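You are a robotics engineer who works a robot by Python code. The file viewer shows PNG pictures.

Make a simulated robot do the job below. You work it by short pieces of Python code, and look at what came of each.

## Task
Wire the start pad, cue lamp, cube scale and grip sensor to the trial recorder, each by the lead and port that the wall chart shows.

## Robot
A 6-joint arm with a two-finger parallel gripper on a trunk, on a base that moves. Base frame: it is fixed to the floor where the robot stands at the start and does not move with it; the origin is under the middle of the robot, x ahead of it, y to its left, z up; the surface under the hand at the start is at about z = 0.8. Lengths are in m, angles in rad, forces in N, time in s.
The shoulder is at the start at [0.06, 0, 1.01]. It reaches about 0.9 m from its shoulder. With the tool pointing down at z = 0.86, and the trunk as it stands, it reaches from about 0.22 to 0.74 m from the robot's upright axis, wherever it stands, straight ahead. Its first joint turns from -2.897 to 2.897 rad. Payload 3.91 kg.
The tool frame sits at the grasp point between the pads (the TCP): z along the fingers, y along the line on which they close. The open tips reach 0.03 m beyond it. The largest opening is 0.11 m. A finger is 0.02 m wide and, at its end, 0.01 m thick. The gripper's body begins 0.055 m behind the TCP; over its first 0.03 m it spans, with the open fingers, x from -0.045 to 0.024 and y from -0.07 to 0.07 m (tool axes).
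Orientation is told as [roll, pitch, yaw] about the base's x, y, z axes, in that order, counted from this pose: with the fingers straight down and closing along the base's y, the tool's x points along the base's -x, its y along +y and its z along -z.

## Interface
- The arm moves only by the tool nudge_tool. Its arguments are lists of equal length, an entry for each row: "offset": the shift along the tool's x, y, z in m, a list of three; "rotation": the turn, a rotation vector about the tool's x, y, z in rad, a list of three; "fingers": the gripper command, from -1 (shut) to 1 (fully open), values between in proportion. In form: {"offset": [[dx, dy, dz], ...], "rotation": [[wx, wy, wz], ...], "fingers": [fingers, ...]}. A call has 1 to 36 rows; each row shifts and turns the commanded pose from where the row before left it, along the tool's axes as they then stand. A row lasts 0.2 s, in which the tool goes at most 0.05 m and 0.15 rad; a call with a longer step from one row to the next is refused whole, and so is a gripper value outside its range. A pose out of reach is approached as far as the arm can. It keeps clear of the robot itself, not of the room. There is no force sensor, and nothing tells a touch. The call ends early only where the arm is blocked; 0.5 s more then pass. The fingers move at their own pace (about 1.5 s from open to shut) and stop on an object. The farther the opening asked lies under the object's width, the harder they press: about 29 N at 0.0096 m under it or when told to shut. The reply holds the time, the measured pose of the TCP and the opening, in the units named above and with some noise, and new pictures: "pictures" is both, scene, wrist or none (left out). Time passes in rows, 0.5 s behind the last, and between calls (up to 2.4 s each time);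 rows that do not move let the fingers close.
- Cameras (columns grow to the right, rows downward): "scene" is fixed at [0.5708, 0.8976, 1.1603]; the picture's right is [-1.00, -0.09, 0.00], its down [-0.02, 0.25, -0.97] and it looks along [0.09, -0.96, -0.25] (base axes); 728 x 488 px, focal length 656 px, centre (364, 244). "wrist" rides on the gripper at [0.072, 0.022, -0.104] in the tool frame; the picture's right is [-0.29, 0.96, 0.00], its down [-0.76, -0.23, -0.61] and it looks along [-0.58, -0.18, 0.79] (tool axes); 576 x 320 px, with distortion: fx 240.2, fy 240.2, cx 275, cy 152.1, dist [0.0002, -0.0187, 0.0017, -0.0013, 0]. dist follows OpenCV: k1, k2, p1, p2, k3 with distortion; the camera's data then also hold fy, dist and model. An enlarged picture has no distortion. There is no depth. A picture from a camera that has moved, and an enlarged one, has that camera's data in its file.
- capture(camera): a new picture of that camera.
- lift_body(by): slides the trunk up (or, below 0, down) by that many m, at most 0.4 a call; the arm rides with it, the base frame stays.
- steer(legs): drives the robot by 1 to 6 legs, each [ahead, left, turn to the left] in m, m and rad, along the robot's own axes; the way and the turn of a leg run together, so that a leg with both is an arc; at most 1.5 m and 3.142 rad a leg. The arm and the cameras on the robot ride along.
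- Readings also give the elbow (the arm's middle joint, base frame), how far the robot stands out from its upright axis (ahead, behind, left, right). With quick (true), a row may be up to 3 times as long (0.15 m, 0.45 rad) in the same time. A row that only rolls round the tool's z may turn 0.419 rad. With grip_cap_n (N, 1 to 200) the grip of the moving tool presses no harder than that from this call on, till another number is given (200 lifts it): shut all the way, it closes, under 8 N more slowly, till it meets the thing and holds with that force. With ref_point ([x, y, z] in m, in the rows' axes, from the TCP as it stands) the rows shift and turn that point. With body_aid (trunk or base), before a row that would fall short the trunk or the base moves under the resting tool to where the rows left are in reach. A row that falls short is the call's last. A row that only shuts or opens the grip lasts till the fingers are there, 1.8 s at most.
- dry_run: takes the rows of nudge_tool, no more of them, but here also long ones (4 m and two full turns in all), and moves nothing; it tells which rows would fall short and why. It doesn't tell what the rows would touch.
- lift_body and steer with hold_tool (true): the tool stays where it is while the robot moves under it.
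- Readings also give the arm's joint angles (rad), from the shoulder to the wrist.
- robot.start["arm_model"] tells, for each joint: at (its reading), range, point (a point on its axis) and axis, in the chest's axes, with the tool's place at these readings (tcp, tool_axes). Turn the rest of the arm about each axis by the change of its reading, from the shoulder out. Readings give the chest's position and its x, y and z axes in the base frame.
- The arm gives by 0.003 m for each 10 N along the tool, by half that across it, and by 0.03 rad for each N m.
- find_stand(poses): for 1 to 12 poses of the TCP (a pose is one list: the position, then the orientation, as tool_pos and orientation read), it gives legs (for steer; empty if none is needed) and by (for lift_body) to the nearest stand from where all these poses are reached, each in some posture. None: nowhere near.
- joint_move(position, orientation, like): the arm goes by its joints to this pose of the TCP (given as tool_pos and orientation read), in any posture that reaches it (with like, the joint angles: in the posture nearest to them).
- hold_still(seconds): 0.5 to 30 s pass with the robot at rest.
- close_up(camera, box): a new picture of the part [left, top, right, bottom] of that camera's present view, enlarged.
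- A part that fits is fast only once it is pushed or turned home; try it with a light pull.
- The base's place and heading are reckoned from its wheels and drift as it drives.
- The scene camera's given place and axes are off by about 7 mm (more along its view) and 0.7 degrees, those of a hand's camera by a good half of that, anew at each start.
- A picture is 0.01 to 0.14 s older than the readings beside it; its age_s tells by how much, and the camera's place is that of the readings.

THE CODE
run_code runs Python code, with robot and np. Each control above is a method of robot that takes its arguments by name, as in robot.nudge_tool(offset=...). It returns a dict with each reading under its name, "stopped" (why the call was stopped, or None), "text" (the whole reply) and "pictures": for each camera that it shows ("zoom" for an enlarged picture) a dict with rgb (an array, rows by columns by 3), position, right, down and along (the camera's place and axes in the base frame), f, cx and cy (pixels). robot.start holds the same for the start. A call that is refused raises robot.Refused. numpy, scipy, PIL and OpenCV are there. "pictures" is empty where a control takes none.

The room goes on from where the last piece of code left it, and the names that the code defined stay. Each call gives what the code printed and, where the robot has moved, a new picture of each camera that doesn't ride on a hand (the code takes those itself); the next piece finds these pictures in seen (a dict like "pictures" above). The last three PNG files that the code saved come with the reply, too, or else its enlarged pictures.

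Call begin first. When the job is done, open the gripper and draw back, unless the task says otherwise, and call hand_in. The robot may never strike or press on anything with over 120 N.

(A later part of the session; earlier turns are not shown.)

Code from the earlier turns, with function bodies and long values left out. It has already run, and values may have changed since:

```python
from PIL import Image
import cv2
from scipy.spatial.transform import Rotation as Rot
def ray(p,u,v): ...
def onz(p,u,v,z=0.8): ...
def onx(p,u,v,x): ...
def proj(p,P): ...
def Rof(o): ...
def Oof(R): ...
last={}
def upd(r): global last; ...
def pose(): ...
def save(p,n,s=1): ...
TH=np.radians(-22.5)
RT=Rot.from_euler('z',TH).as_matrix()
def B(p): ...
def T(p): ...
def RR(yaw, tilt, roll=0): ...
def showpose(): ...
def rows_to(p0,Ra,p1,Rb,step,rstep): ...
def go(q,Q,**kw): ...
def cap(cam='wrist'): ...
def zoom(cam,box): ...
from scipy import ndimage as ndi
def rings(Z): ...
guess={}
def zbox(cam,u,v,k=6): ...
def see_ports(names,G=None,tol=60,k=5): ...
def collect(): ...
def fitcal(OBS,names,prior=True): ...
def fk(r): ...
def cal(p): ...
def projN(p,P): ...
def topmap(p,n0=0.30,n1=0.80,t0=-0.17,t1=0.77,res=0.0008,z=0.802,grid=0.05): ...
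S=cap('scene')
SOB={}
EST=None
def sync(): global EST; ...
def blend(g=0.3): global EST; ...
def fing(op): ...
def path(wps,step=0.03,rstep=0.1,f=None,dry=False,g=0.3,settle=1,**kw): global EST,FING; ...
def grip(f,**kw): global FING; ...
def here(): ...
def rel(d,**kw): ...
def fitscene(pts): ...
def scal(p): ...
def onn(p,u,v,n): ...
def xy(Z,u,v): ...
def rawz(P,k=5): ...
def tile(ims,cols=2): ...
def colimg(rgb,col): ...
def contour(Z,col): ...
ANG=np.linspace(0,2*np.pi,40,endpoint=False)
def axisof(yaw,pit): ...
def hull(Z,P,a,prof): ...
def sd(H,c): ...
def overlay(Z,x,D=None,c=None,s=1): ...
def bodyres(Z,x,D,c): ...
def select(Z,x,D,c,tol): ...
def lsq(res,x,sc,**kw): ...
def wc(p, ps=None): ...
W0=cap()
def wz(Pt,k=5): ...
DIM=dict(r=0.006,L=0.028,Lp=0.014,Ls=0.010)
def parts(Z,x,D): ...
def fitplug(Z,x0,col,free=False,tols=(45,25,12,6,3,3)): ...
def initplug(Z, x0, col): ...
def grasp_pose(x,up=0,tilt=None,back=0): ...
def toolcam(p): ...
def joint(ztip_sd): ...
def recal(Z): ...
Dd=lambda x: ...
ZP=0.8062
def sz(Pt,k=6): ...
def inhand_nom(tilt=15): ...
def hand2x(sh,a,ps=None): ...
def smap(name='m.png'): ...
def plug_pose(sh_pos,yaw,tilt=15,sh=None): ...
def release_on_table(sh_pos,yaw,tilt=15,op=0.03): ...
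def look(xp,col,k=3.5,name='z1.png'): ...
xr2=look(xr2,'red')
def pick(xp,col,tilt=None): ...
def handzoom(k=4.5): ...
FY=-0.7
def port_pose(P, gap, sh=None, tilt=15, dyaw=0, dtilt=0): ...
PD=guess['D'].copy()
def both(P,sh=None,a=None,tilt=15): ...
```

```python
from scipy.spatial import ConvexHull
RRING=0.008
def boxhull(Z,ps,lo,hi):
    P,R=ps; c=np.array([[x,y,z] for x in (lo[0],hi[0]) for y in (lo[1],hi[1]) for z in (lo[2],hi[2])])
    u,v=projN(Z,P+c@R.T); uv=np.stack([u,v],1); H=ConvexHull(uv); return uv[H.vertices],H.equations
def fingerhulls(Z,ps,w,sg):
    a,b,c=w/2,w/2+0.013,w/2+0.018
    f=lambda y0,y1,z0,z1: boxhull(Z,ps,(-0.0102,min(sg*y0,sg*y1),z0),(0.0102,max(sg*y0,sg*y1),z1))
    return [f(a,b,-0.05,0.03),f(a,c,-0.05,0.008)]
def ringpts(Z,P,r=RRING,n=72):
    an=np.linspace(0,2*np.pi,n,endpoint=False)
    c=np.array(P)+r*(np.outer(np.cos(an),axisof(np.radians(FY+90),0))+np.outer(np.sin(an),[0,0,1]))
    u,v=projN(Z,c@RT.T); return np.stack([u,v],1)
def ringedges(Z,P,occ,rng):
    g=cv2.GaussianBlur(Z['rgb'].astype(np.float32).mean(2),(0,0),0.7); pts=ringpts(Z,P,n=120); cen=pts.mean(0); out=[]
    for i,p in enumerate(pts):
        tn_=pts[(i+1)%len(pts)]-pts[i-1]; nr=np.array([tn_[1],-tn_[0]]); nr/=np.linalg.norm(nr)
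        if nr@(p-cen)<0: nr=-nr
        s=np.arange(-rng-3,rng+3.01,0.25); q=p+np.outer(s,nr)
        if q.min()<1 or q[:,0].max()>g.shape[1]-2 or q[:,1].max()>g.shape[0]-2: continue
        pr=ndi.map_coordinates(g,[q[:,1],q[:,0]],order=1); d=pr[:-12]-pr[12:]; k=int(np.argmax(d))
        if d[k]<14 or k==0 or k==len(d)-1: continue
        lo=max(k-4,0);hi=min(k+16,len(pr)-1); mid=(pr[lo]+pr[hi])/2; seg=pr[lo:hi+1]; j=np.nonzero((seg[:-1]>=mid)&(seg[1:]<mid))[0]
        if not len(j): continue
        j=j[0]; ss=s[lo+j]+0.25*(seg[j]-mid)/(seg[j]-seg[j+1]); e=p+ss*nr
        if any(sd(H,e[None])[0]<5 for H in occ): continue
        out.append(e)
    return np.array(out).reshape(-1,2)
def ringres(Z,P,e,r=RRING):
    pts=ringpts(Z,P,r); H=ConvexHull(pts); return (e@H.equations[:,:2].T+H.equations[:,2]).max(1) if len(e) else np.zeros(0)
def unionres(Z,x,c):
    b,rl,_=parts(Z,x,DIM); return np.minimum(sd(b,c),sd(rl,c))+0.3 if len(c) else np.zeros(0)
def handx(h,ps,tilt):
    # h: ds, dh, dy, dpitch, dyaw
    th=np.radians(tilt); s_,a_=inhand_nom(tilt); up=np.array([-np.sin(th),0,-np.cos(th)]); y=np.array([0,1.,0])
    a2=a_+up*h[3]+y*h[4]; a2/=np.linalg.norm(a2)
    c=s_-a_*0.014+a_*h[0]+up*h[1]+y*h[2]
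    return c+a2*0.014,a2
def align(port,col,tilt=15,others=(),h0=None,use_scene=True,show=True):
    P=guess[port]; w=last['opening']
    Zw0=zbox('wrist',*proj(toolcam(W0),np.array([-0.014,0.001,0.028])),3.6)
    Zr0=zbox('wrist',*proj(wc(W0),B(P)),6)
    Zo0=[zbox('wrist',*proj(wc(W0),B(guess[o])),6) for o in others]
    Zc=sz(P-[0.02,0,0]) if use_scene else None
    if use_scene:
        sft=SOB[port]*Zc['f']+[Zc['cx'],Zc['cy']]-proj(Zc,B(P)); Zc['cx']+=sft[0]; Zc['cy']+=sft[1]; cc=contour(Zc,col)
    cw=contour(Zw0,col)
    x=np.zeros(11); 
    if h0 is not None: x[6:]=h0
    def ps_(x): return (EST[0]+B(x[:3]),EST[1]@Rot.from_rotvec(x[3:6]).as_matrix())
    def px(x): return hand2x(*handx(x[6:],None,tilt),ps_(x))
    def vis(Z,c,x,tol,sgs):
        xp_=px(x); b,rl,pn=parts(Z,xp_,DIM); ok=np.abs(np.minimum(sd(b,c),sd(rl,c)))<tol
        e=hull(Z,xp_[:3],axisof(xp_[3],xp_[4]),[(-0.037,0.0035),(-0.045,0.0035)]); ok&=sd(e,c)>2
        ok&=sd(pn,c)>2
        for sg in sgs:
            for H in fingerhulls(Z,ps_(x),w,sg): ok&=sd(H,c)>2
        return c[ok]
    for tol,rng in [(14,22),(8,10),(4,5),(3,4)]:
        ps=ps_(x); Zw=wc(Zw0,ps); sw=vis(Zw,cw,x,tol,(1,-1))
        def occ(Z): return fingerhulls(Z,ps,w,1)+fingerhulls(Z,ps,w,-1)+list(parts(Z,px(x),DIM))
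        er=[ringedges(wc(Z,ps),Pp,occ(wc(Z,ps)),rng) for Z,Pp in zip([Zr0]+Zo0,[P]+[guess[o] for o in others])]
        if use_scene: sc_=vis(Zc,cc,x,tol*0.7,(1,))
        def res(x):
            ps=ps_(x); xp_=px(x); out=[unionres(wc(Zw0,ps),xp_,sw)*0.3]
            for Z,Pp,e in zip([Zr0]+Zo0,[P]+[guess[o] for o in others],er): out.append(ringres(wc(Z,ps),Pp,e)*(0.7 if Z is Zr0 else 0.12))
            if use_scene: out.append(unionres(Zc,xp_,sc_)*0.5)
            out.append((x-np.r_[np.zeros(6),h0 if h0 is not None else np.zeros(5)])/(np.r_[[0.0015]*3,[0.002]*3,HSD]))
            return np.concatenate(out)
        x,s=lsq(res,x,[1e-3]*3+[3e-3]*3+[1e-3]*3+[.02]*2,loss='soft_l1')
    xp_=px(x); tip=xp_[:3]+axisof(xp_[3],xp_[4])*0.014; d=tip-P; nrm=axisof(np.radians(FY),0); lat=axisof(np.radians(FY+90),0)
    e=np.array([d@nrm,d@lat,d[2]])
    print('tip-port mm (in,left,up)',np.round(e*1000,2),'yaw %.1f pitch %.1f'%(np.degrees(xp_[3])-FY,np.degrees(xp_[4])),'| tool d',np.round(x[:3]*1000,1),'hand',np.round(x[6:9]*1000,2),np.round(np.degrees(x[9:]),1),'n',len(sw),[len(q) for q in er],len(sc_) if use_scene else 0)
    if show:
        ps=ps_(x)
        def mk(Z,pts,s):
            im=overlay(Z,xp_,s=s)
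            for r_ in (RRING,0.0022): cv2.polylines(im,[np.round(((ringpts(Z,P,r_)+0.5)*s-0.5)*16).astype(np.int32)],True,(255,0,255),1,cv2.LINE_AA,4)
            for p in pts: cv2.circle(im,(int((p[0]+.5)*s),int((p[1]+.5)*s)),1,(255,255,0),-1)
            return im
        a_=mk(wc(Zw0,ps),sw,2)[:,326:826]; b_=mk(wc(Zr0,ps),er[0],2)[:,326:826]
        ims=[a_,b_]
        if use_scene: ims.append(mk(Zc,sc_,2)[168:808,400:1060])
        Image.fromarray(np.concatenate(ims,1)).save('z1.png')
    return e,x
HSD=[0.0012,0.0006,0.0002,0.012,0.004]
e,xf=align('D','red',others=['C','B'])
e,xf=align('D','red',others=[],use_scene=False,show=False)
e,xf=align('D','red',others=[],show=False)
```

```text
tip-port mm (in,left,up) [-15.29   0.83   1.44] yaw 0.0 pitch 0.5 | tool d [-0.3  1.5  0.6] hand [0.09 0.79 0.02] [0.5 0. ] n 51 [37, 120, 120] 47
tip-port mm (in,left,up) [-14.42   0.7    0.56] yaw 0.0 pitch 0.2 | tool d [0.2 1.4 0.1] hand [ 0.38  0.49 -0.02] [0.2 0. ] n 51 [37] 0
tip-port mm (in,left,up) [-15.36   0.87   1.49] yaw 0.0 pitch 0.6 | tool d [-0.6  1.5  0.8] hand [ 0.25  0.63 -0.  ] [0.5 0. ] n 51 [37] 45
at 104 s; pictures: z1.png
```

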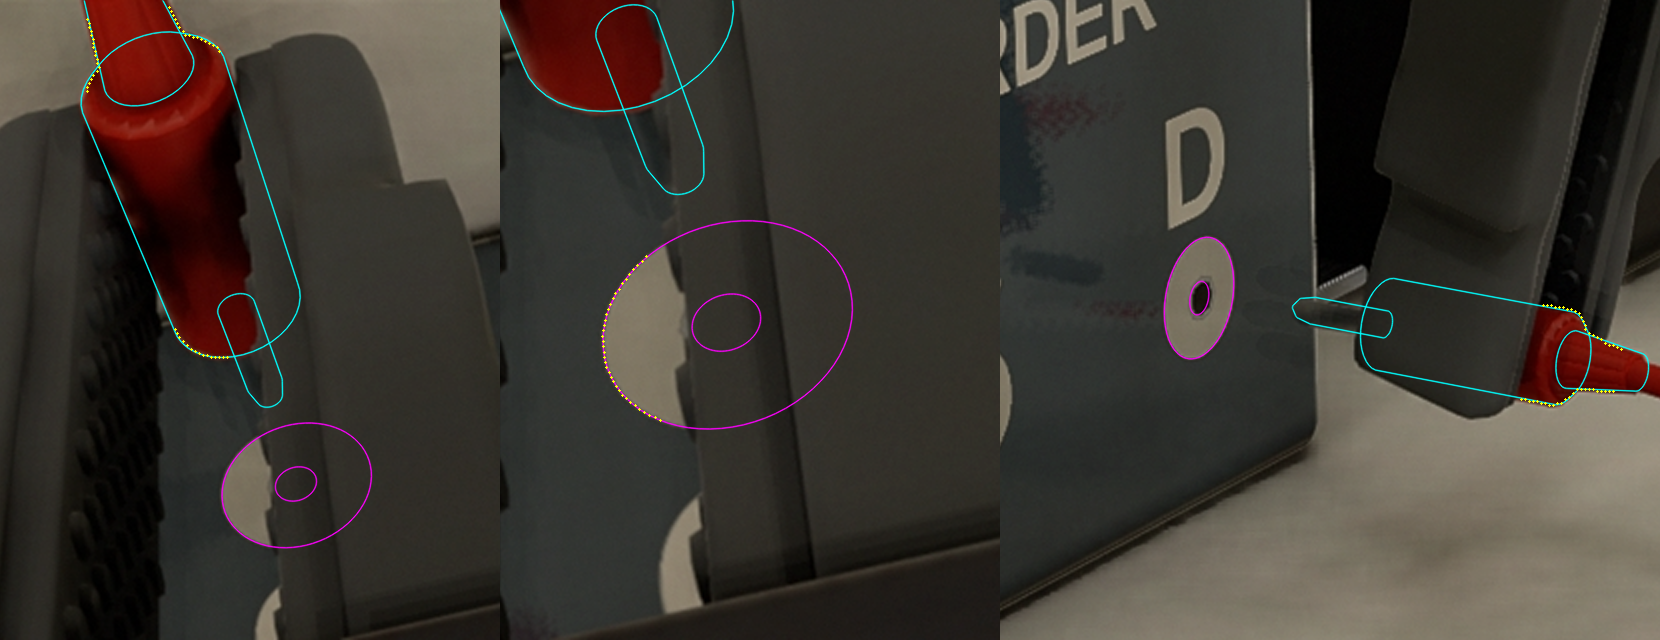

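```python
NRM=axisof(np.radians(FY),0); LAT=axisof(np.radians(FY+90),0); UP=np.array([0,0,1.])
def step(din=0,dl=0,du=0,st=0.004,settle=2):
    return rel(NRM*din+LAT*dl+UP*du,step=st,g=0,settle=settle)
def correct(e,gap): return step(-gap-e[0],-e[1],-e[2])
correct(np.array([-0.0153,0.00085,0.00145]),0.005)
e,xf=align('D','red',others=['C'],show=False)
correct(e,0.002)
e,xf=align('D','red',others=['C'])
```

```text
tip-port mm (in,left,up) [-5.    0.56 -0.87] yaw -0.0 pitch 0.7 | tool d [-0.2  2.1 -0.5] hand [-0.    0.93  0.01] [ 0.7 -0. ] n 53 [44, 120] 46
tip-port mm (in,left,up) [-2.03 -0.22  0.15] yaw -0.0 pitch 0.8 | tool d [-0.3  1.9 -0.4] hand [ 0.06  0.91 -0.01] [ 0.7 -0. ] n 52 [42, 120] 46
at 105 s; pictures: scene, z1.png
```

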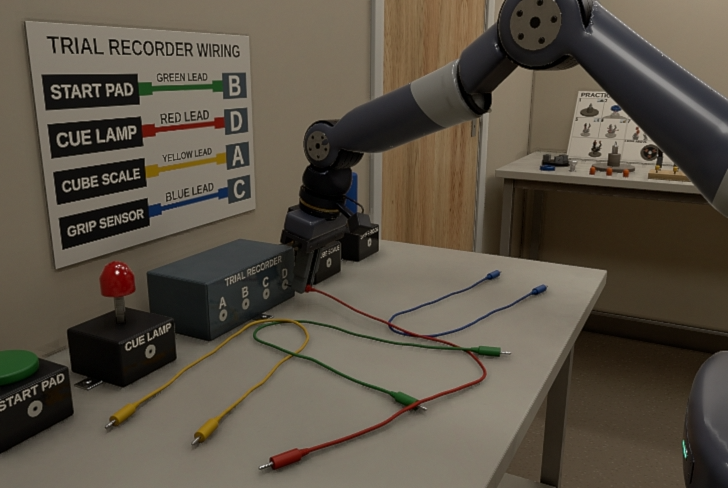

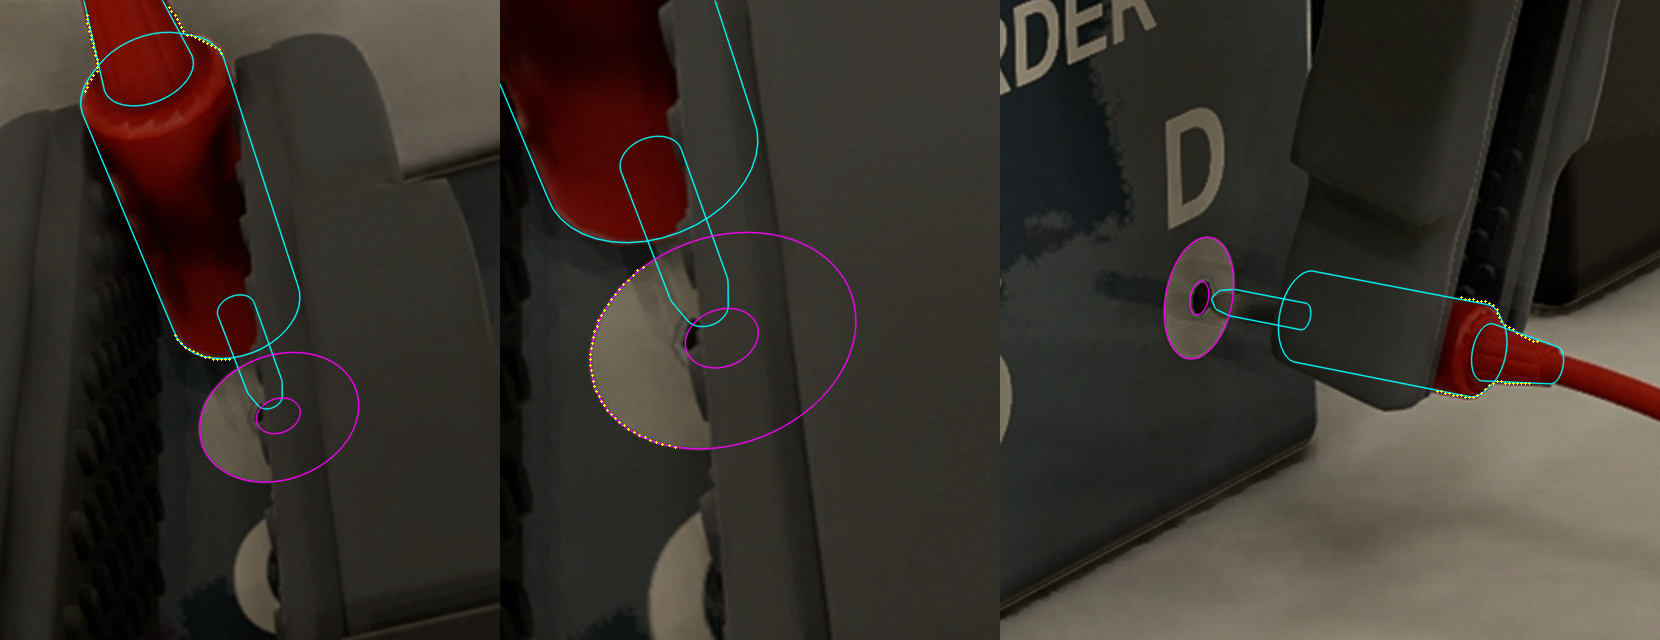

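```python
step(0.006,0,0,st=0.002); showpose(); print(here())
e,xf=align('D','red',others=['C'])
```

```text
T pos [0.7251 0.2229 0.856 ] yaw -0.76 tilt 14.90 roll 0.23 open 0.0108 q [0.119, 1.098, 0.0, 0.836, 0.042, 0.949, -0.136] t 106.5
[0.726  0.2209 0.8564]
tip-port mm (in,left,up) [ 3.14 -0.12  0.5 ] yaw -0.0 pitch 0.5 | tool d [-1.1  2.   0.1] hand [-0.03  0.95  0.  ] [ 0.4 -0. ] n 50 [37, 120] 46
at 107 s; pictures: scene, z1.png
```

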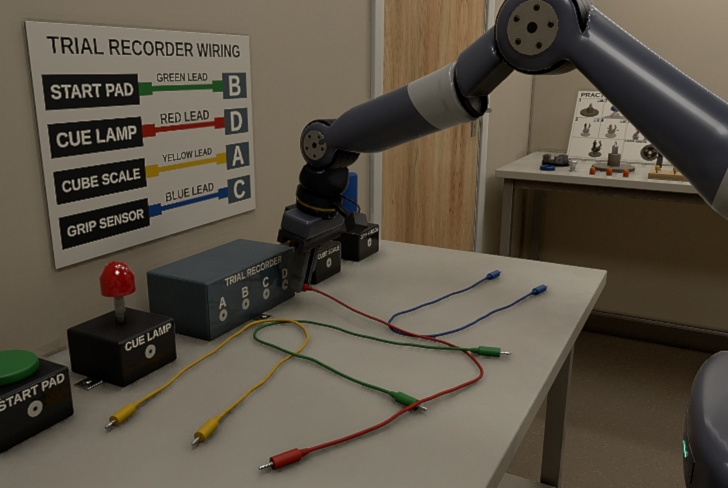

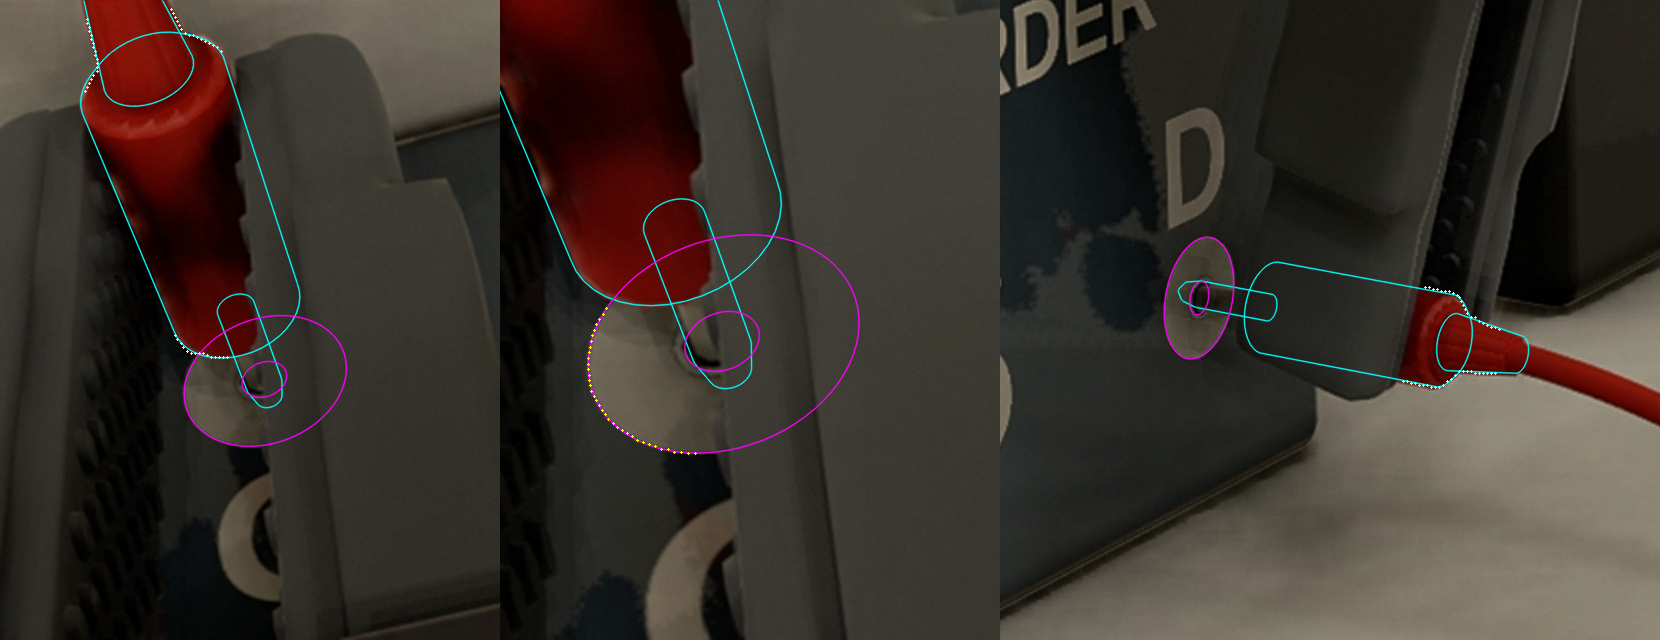

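```python
for d in (0.004,0.004,0.003):
    step(d,0,0,st=0.002); print(T(last['tool_pos']),here(),last['opening'])
    e,xf=align('D','red',others=['C','B'])
```

```text
[0.7299 0.2208 0.8556] [0.73   0.2208 0.8564] 0.0108
tip-port mm (in,left,up) [ 6.84 -0.1   0.66] yaw 0.0 pitch 0.5 | tool d [-1.4  2.   0.2] hand [-0.02  0.95  0.01] [ 0.5 -0. ] n 49 [23, 120, 120] 45
[0.7309 0.221  0.8565] [0.734  0.2208 0.8564] 0.0108
tip-port mm (in,left,up) [ 8.75 -0.07  0.95] yaw 0.0 pitch 0.5 | tool d [-3.4  2.   0.3] hand [-0.08  1.15  0.04] [ 0.6 -0. ] n 51 [19, 120, 120] 47
!! off from command: dp(T) [-0.0041  0.0005  0.0002] dw [-0.0039  0.0079 -0.0041]
[0.7329 0.2212 0.8566] [0.737  0.2208 0.8564] 0.0108
tip-port mm (in,left,up) [11.32 -0.1   0.94] yaw 0.0 pitch 0.7 | tool d [-3.9  2.   0.3] hand [-0.03  1.11  0.02] [ 0.7 -0. ] n 51 [17, 120, 120] 45
at 109 s; pictures: scene, z1.png
```

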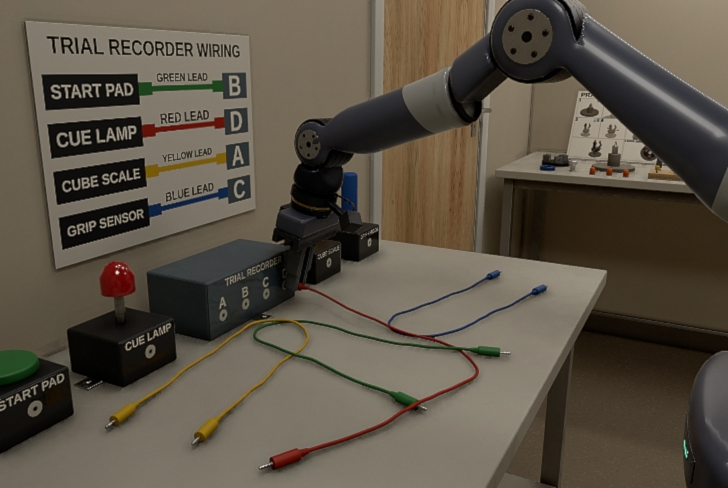

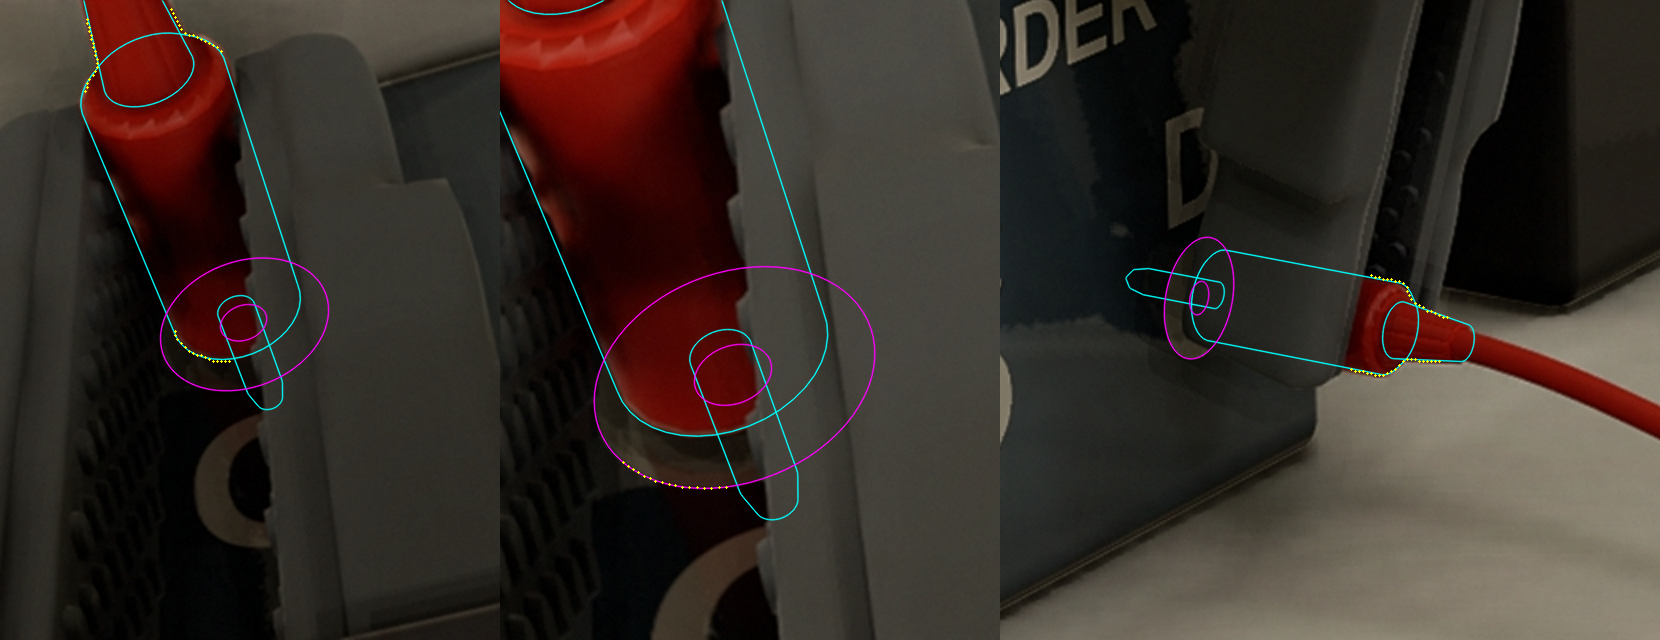

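```python
def blend(g=0.3):
    global EST
    if g==0: return
    p,R=pose(); e=p-EST[0]; w=Rot.from_matrix(EST[1].T@R).as_rotvec()
    if np.linalg.norm(e)>0.004 or np.linalg.norm(w)>0.02: print('!! off from command: dp(T)',T(e),'dw',w)
    EST=(EST[0]+g*e,EST[1]@Rot.from_rotvec(g*w).as_matrix())
for d,du in ((0.002,-0.0005),(0.002,0),(0.0015,0)):
    step(d,0,du,st=0.002); print(T(last['tool_pos']),here(),last['opening'])
    e,xf=align('D','red',others=['C','B'])
```

```text
[0.7364 0.2219 0.8564] [0.739  0.2207 0.8559] 0.0108
tip-port mm (in,left,up) [13.57 -0.1   1.29] yaw 0.0 pitch 1.2 | tool d [-3.6  2.   0.7] hand [-0.03  1.23  0.01] [ 1.2 -0. ] n 53 [7, 120, 120] 46
[0.7367 0.2219 0.8565] [0.741  0.2207 0.8559] 0.0108
tip-port mm (in,left,up) [15.96 -3.66  0.34] yaw -0.1 pitch 1.5 | tool d [-3.3 -1.5 -0.2] hand [-0.04  1.08 -0.03] [ 1.5 -0. ] n 53 [0, 9, 5] 46
[0.7368 0.2219 0.8566] [0.7425 0.2207 0.8559] 0.0108
tip-port mm (in,left,up) [17.77 -6.47 -1.  ] yaw -0.1 pitch 1.2 | tool d [-2.9 -4.3 -1.5] hand [-0.18  1.23  0.  ] [ 1.2 -0. ] n 52 [0, 5, 8] 46
at 112 s; pictures: scene, z1.png
```

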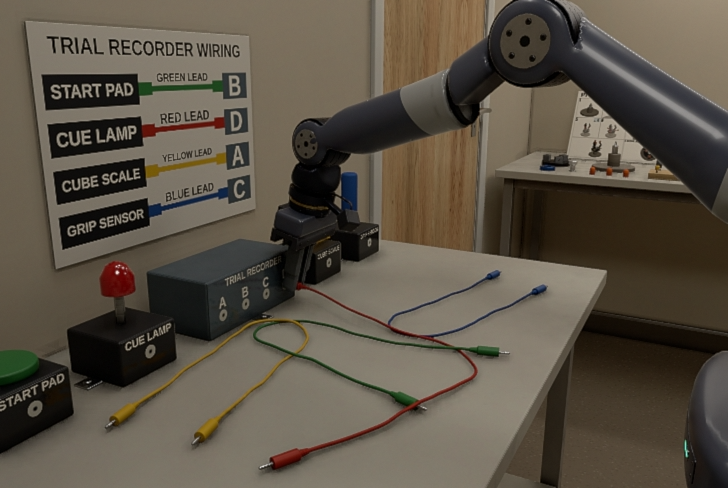

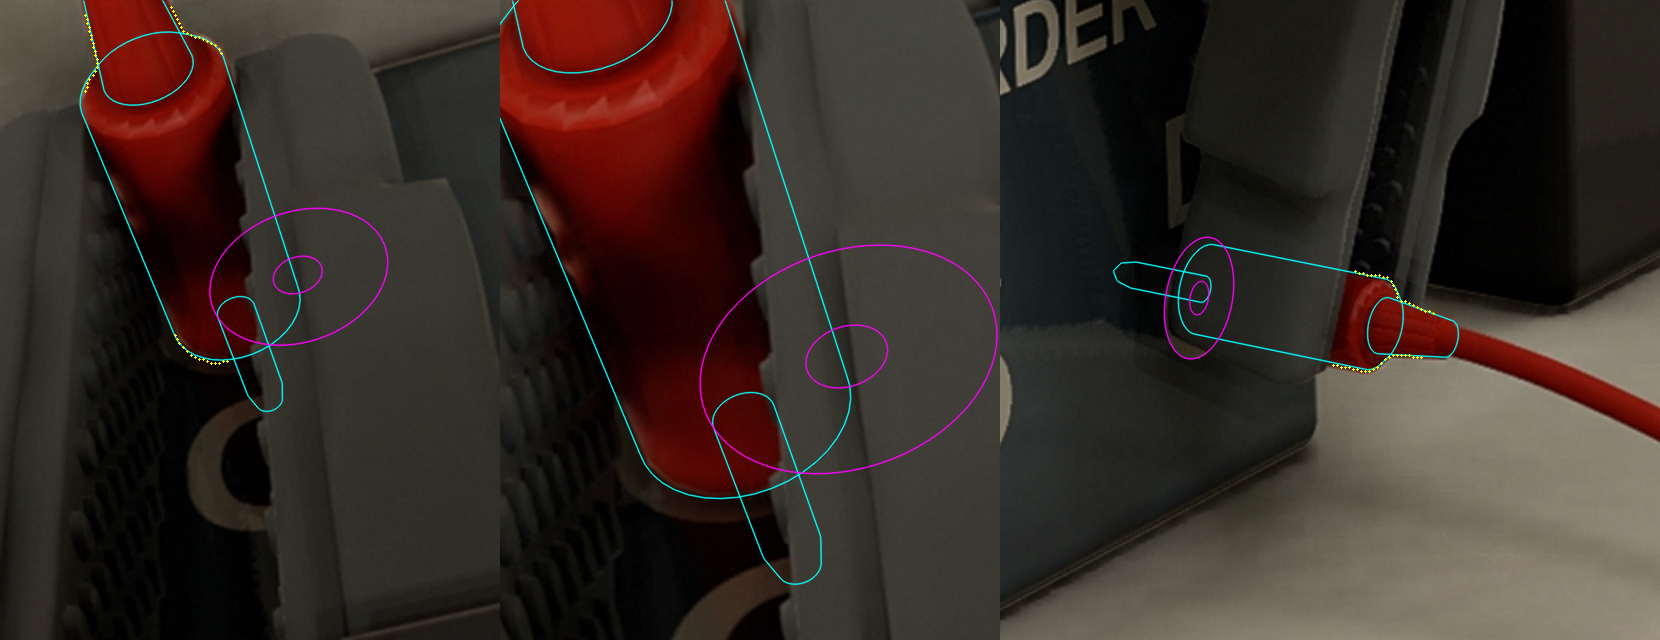

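```python
def depth(port,col,held=True,d0=0.014,name=None):
    P=guess[port]; Zc=sz(P-[0.02,0,0])
    sft=SOB[port]*Zc['f']+[Zc['cx'],Zc['cy']]-proj(Zc,B(P)); Zc['cx']+=sft[0]; Zc['cy']+=sft[1]; c=contour(Zc,col)
    def px(y):
        a=axisof(np.radians(FY),y[2]); return np.r_[P+UP*y[1]+a*(y[0]-0.014),np.radians(FY),y[2]]
    y=np.array([d0,0,0.])
    for tol in (14,8,4,3):
        xp_=px(y); b,rl,pn=parts(Zc,xp_,DIM); ok=np.abs(np.minimum(sd(b,c),sd(rl,c)))<tol
        ok&=sd(hull(Zc,xp_[:3],axisof(xp_[3],xp_[4]),[(-0.037,0.0035),(-0.05,0.0045)]),c)>2
        if held:
            for H in fingerhulls(Zc,pose(),last['opening'],1): ok&=sd(H,c)>4
        cs=c[ok]
        y,s=lsq(lambda y:np.r_[unionres(Zc,px(y),cs),y[1]/0.0003,y[2]/0.01],y,[1e-3,1e-3,.02],loss='soft_l1')
    print(port,col,'depth %.2f up %.2f pitch %.1f n %d'%(y[0]*1000,y[1]*1000,np.degrees(y[2]),len(cs)))
    if name: Image.fromarray(overlay(Zc,px(y),s=2)[168:808,300:1160]).save(name)
    return y[0]
depth('D','red')
step(-0.0058,st=0.002); print(T(last['tool_pos']),here()); depth('D','red')
step(-0.0015,st=0.002); print(T(last['tool_pos']),here()); depth('D','red',name='z1.png')
```

```text
D red depth 13.51 up 0.73 pitch 0.0 n 46
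[0.7364 0.2219 0.8562] [0.7367 0.2208 0.8559]
D red depth 13.54 up 0.40 pitch 0.3 n 45
[0.7362 0.2219 0.856 ] [0.7352 0.2208 0.8559]
D red depth 13.58 up 0.30 pitch 0.6 n 45
at 113 s; pictures: scene, z1.png
```

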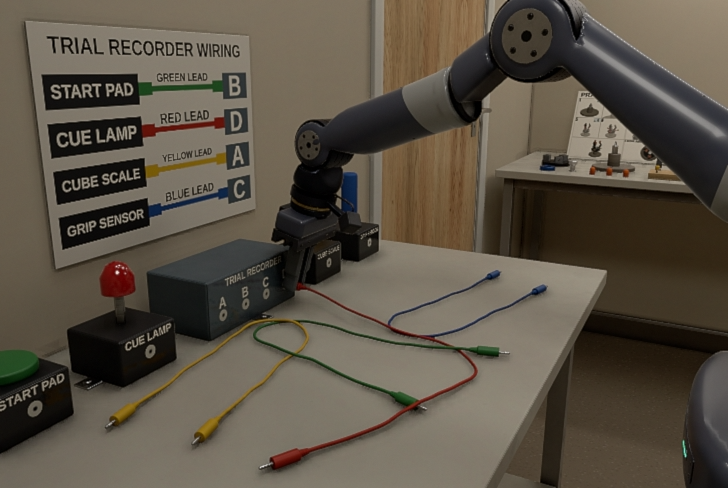

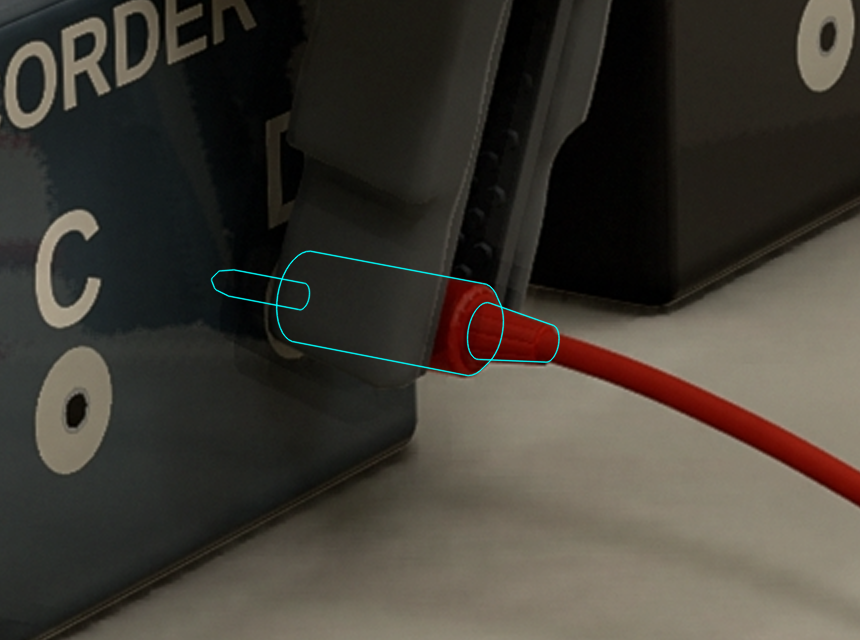

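```python
step(0.0015,st=0.002)
grip(fing(0.026))
step(-0.004,0,0.012,st=0.006); step(-0.01,0,0.05,st=0.02)
depth('D','red',held=False,name='z1.png')
save(wz(guess['D']-[0.015,0,0],4),'z2.png',1.5)
go([0.62,0.30,1.0],RR(0,15)); smap()
```

```text
opening 0.0262
D red depth 13.81 up 0.08 pitch -0.2 n 142
at 119 s; pictures: scene, z1.png, z2.png, m.png
```

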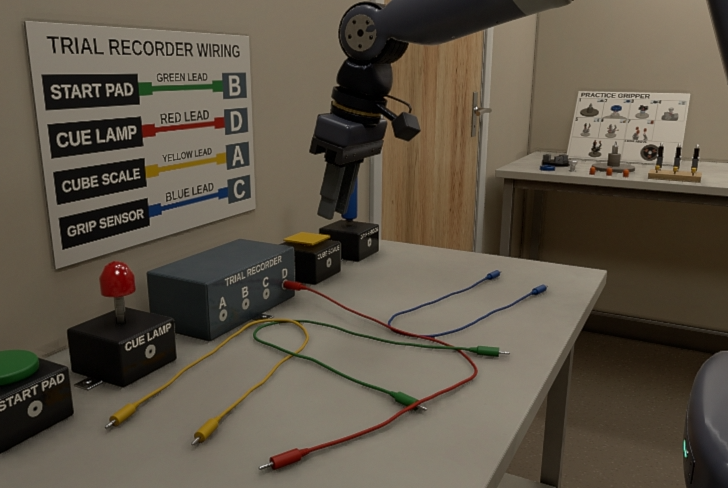

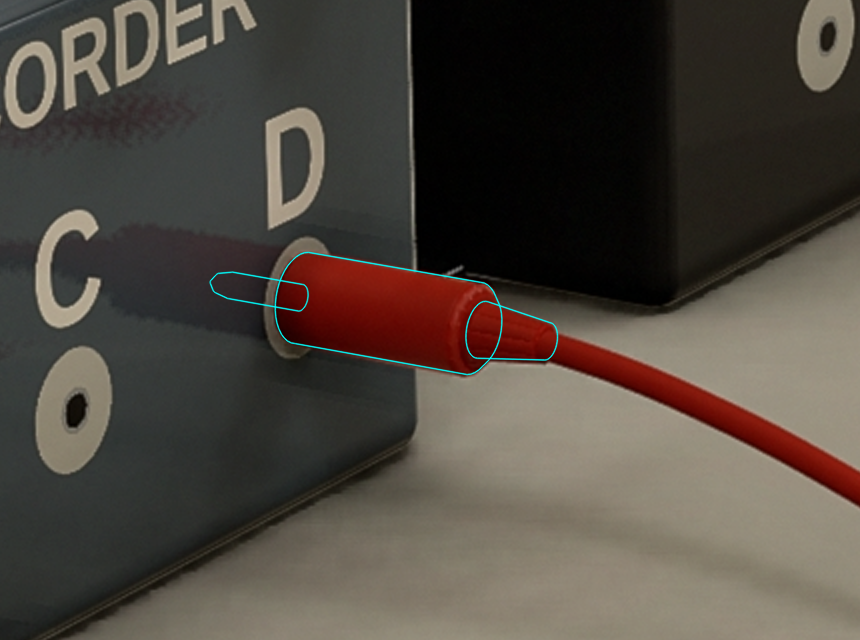

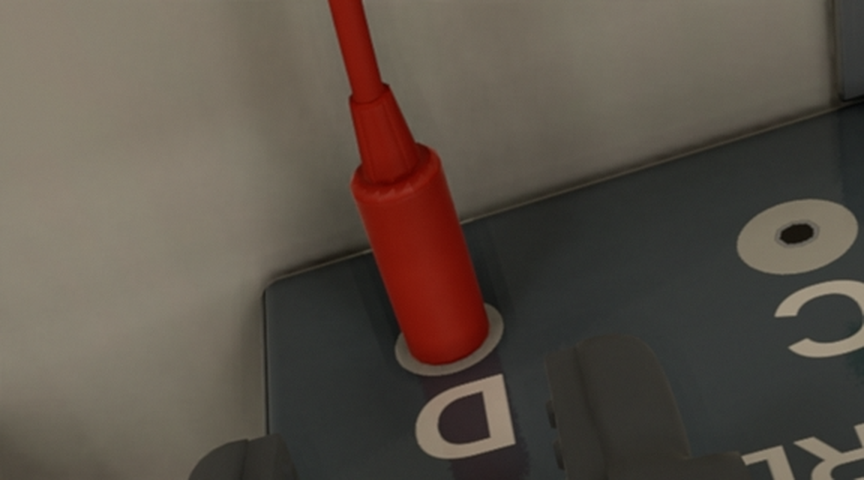

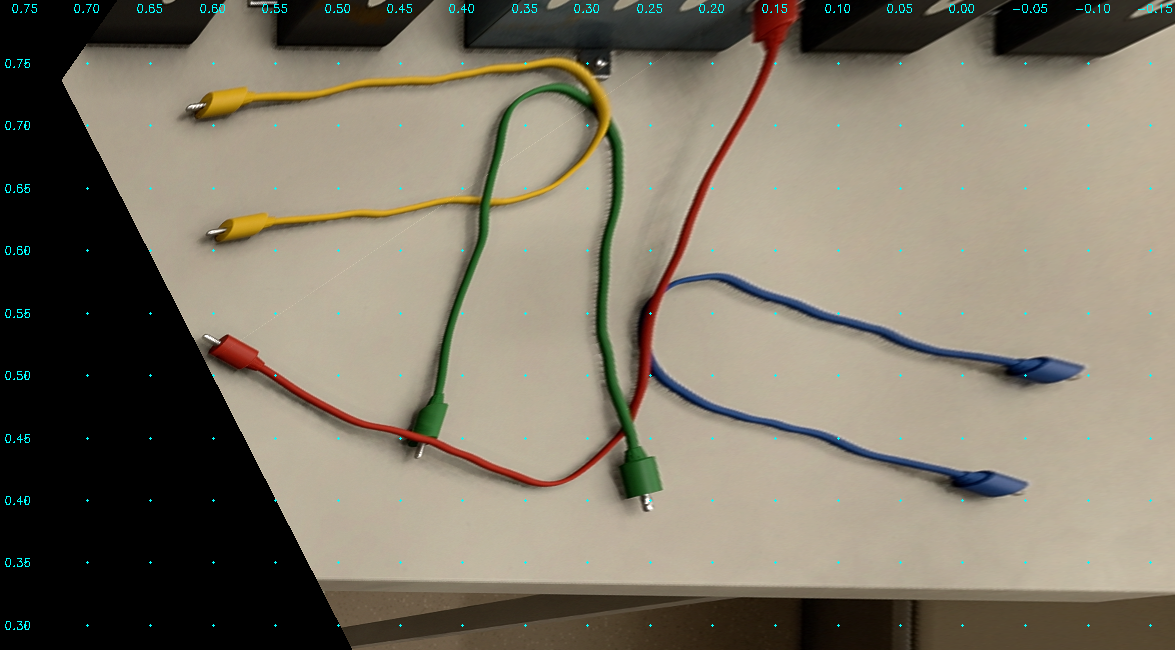

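```python
CR=np.eye(3); CT=np.zeros(3)
def rawpose(): return np.array(last['tool_pos']),Rof(last['orientation'])
def pose():
    p,R=rawpose(); return CR@p+CT,CR@R
Sc=scal(S)
def onface(p,u,v):
    o,d=ray(p,u,v); o=T(o);d=T(d); P0=guess['B']; return o+d*((P0-o)@NRM)/(d@NRM)
for n in ('start','grip','lamp','scale'):
    P=onface(Sc,SOB[n][0]*Sc['f']+Sc['cx'],SOB[n][1]*Sc['f']+Sc['cy']); print(n,P,guess.get(n))
    if n in ('start','grip'): guess[n]=P
def seen_rings(nms,tol=90):
    out={}
    for n in nms:
        Wp=wc(W0); P=B(guess[n])
        if (P-Wp['position'])@Wp['along']<0.03: continue
        u,v=proj(Wp,P)
        if not(12<u<564 and 8<v<220): continue
        Z=zbox('wrist',u,v,5); pu=proj(wc(Z),P); rs=rings(Z)
        if not rs: continue
        b=min(rs,key=lambda r:np.hypot(*(r[:2]-pu)))
        if np.hypot(*(b[:2]-pu))<tol: out[n]=(Z,b)
    return out
def reloc(nms=('A','B','C','D','lamp','scale')):
    global EST,CR,CT
    o=seen_rings(nms); print('rings',list(o))
    if len(o)<2: return False
    def ps_(x): return EST[0]+x[:3],Rot.from_rotvec(x[3:]).as_matrix()@EST[1]
    def res(x):
        out=[(ringpts(wc(Z,ps_(x)),guess[n]).mean(0)-b[:2])/1.2 for n,(Z,b) in o.items()]
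        return np.r_[np.concatenate(out),x/[0.01,0.01,0.0007,0.002,0.002,0.015]]
    x,s=lsq(res,np.zeros(6),[1e-3]*3+[3e-3]*3)
    print('reloc d',np.round(T(x[:3])*1000,1),'rot deg',np.round(np.degrees(x[3:]),2),'res',np.round(s.fun[:-6],1))
    Rz=Rot.from_rotvec([0,0,x[5]]).as_matrix(); p0=EST[0].copy(); d=np.r_[x[:2],0]
    CT=Rz@(CT-p0)+p0+d; CR=Rz@CR; EST=ps_(x); return True
def drive(left,ahead=0,turn=0):
    upd(robot.steer(legs=[[ahead,left,turn]])); sync()
    x,y,h=last['robot x, y, heading']; print('robot T',T(CR@np.array([x,y,0])+CT),'heading',np.degrees(h+Rot.from_matrix(CR).as_rotvec()[2]-TH))
go([0.64,0.22,0.95],RR(0,15),f=fing(0.08))
reloc()
drive(0.2); showpose()
reloc()
print(last['text'])
```

```text
start [0.7618 0.6616 0.8315] None
grip [ 0.7528 -0.0682  0.8305] [ 0.7513 -0.069   0.8255]
lamp [0.7599 0.5071 0.8313] [0.76   0.5067 0.8312]
scale [0.7547 0.0872 0.8307] [0.7548 0.0879 0.8305]
rings ['A', 'C', 'lamp']
reloc d [-0.9  0.4 -0.5] rot deg [-0.05  0.05 -0.08] res [-0.  -0.1  0.2  0.  -0.2 -0.1]
robot T [0.0015 0.4984 0.    ] heading -0.956830854649483
T pos [0.6401 0.4164 0.9497] yaw -0.50 tilt 14.90 roll -0.06 open 0.0798 q [0.143, 0.75, 0.0, 1.187, 0.045, 0.948, -0.171] t 121.8
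rings ['A', 'scale']
reloc d [0.3 1.3 0.2] rot deg [-0.03  0.01  0.3 ] res [ 0.1 -0.1 -0.1  0.2]
clock: 121.8
tool_pos: [0.7511, 0.1391, 0.9497]
orientation: [-0.001, -0.26, -0.4]
opening: 0.0798
joint angles: [0.143, 0.75, 0.0, 1.187, 0.045, 0.948, -0.171]
elbow: [0.4441, 0.3167, 1.2969]
trunk travel left (down, up): [-0.45, 0.14]
robot x, y, heading: [0.1921, 0.4585, -0.408]
stands out: [0.666, 0.296, 0.296, 0.296]
chest position: [0.1965, 0.4583, 1.0102]
chest axes: [[0.9195, -0.393, -0.001], [0.393, 0.9195, 0.0003], [0.0008, -0.0007, 1.0]]
at 122 s; pictures: scene, 352_zoom.png, 353_zoom.png, 354_zoom.png
```

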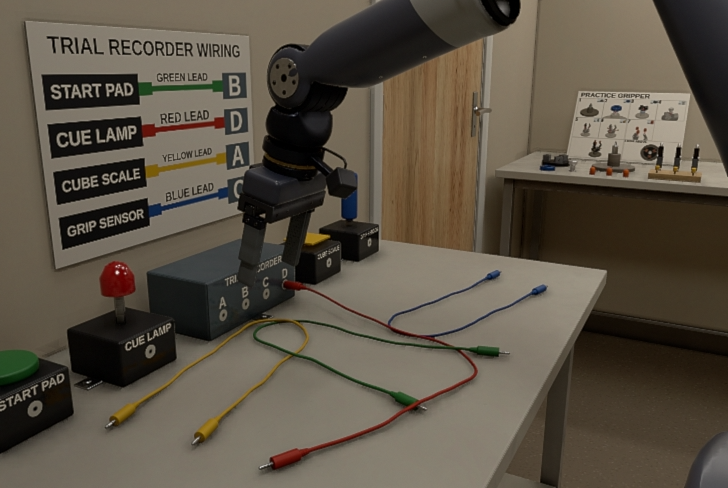

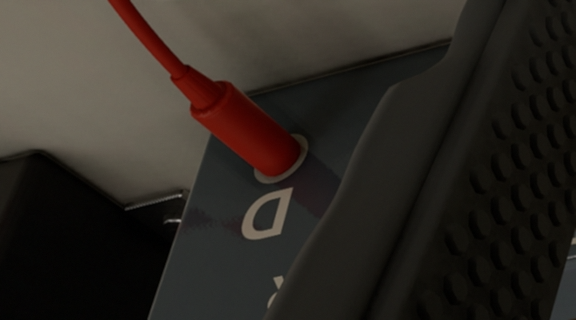

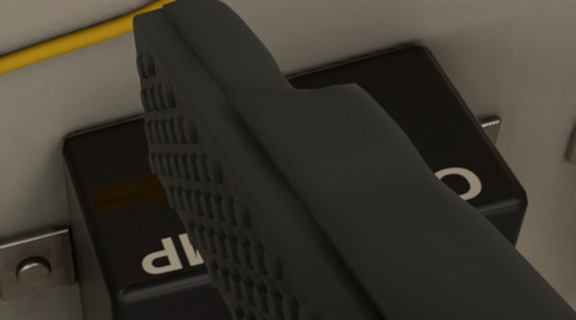

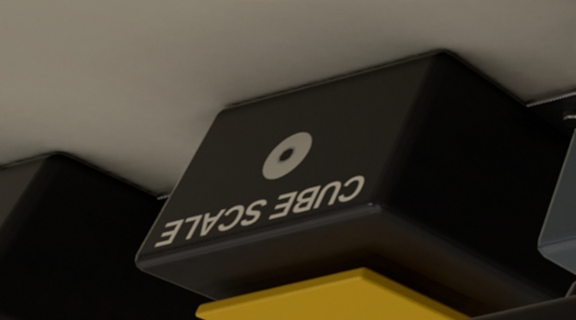

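```python
go([0.64,0.50,0.96],RR(0,15),f=1.0)
reloc(('A','B','C','lamp'))
o=seen_rings(['start','lamp'])
for n,(Z,b) in o.items(): print(n,onface(wc(Z),*b[:2]),guess[n])
Sc=scal(S)
for nm,(u,v),t in [('dome top',(117,262),0.507),('dome bottom',(119,296),0.507),('dome right',(135,288),0.507),('grip top',(349,172),-0.068),('grip right',(357,200),-0.068),('button right',(39,360),0.662)]:
    o_,d=ray(Sc,u,v); o_=T(o_);d=T(d); print(nm,o_+d*(t-o_[1])/d[1])
xy1=np.array([0.712,0.618,ZP,np.radians(101),0])
wp=[([0.66,0.58,0.99],RR(60,15)),grasp_pose(xy1,0.14),grasp_pose(xy1,0.04)]
print(path(wp+[grasp_pose(xy1,0)],dry=True,step=0.045,rstep=0.14))
path(wp[:2],f=fing(0.028)); showpose()
save(cap(),'w.png',2)
```

```text
rings ['C', 'lamp']
reloc d [-0.9 -1.2  0.1] rot deg [-0.01 -0.   -0.14] res [-0.  0.  0.  0.]
lamp [0.7599 0.5067 0.8314] [0.76   0.5067 0.8312]
dome top [0.8008 0.507  0.9368]
dome bottom [0.8031 0.507  0.894 ]
dome right [0.7755 0.507  0.9085]
grip top [ 0.7974 -0.068   0.965 ]
grip right [ 0.7801 -0.068   0.9119]
button right [0.7449 0.662  0.8877]
every row is in reach
T pos [0.7157 0.5995 0.9731] yaw 101.30 tilt 15.01 roll 0.23 open 0.0278 q [-0.082, 1.19, 0.0, 0.293, 0.262, 1.688, -1.669] t 127.4
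at 127 s; pictures: scene, w.png
```

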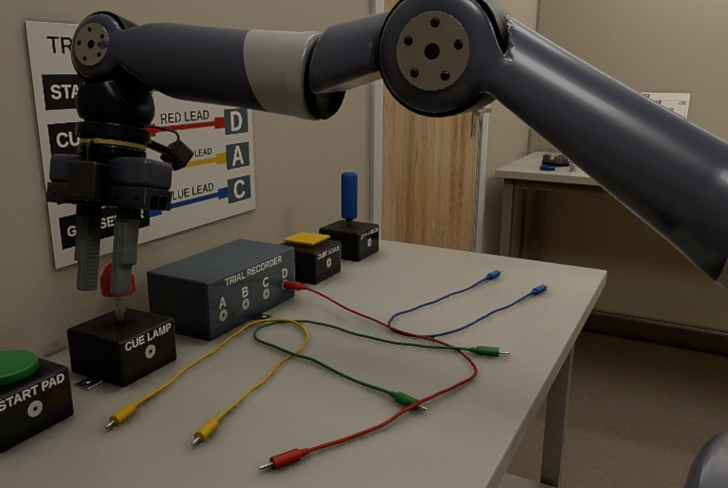

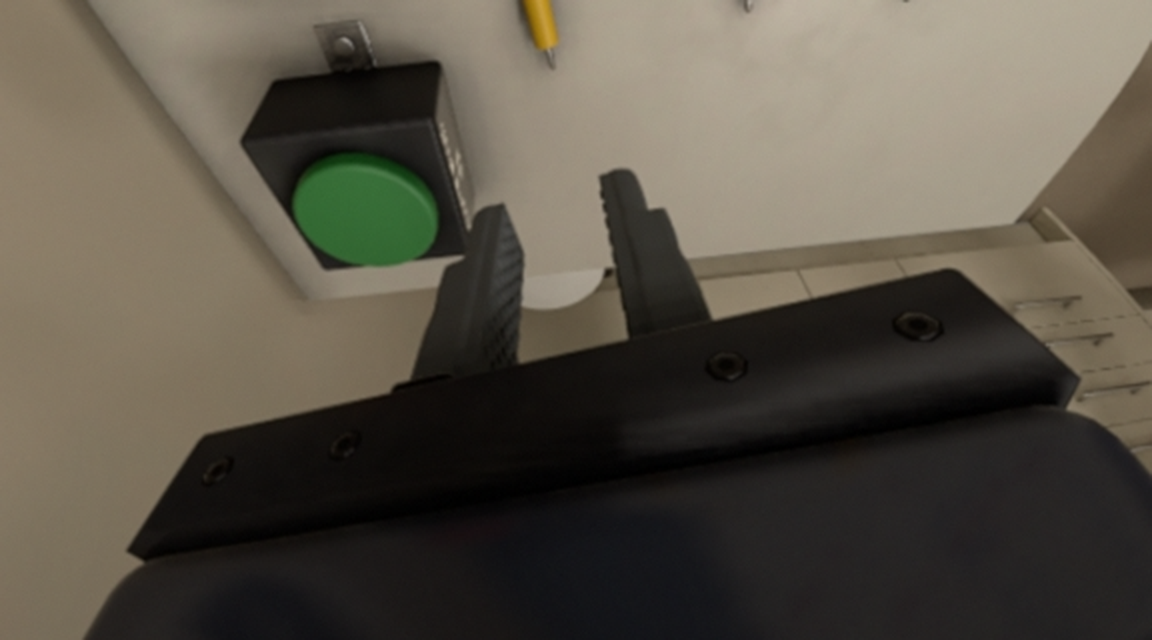

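```python
go(*grasp_pose(xy1,0.04),step=0.02); showpose()
xy1=look(xy1,'yellow')
```

```text
T pos [0.7165 0.5983 0.8726] yaw 101.24 tilt 15.24 roll -0.17 open 0.0278 q [-0.08, 1.251, 0.0, 0.471, 0.265, 1.452, -1.733] t 129.1
plug [0.7074 0.6146 0.8062] yaw 98.9 pitch 0.0 n 152 rms 0.98
plug [0.7077 0.6116 0.8101] yaw 99.3 pitch -0.7 n 172 rms 1.04
at 129 s; pictures: scene, z1.png
```

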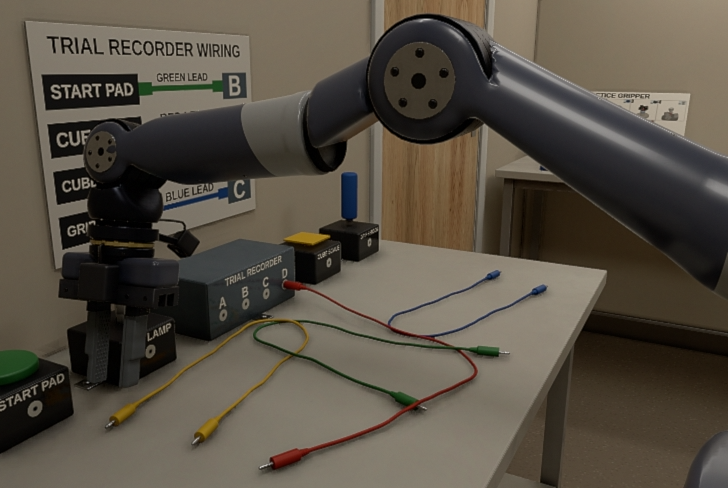

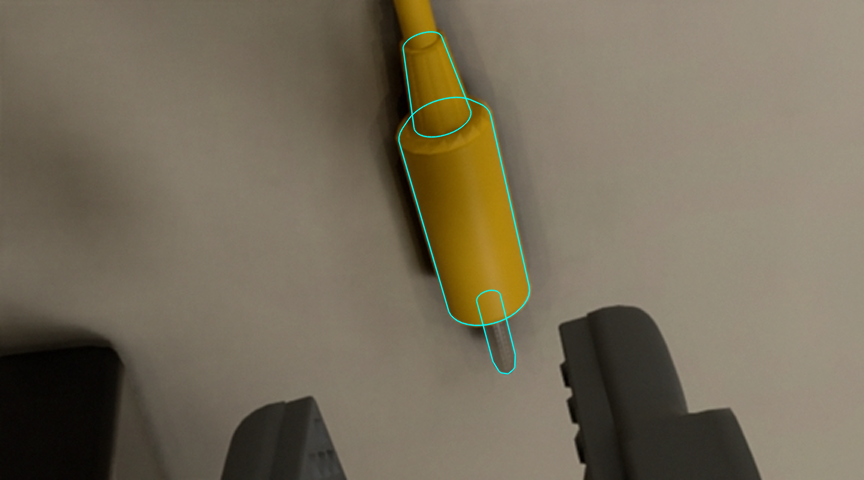

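```python
ok=pick(xy1,'yellow'); print(ok)
if ok:
    path([([0.68,0.58,0.89],RR(90,15)),([0.62,0.48,0.95],RR(50,15))],step=0.02)
    save(cap('scene'),'s1.png')
    path([([0.60,0.33,0.98],RR(0,15))],step=0.02); showpose()
```

```text
plug [0.7075 0.6137 0.8062] yaw 101.0 pitch 0.0 n 132 rms 1.54
T pos [0.7125 0.5942 0.834 ] yaw 100.67 tilt 15.07 roll 0.23 open 0.0278 q [-0.075, 1.283, 0.0, 0.531, 0.267, 1.37, -1.752] t 131.0
opening 0.0109
open 0.0108
True
T pos [0.5999 0.3286 0.98  ] yaw -0.34 tilt 14.95 roll -0.00 open 0.0108 q [0.326, 0.67, 0.0, 1.225, 0.101, 1.0, -0.375] t 137.4
at 138 s; pictures: scene, s1.png
```

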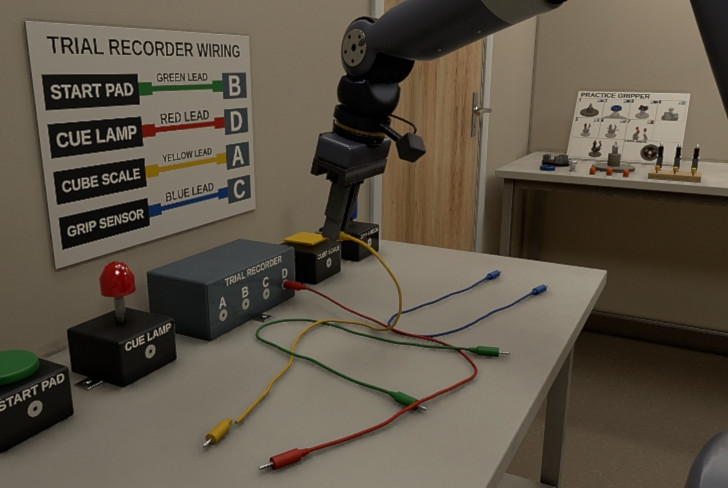

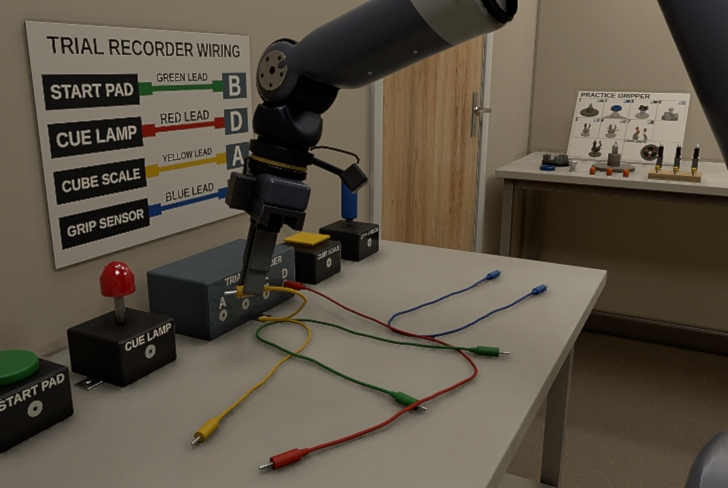

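```python
upd(robot.hold_still(seconds=1))
save(zbox('scene',235,420),'z1.png')
save(handzoom(),'z2.png',1.5)
```

```text
at 139 s; pictures: scene, z1.png, z2.png
```

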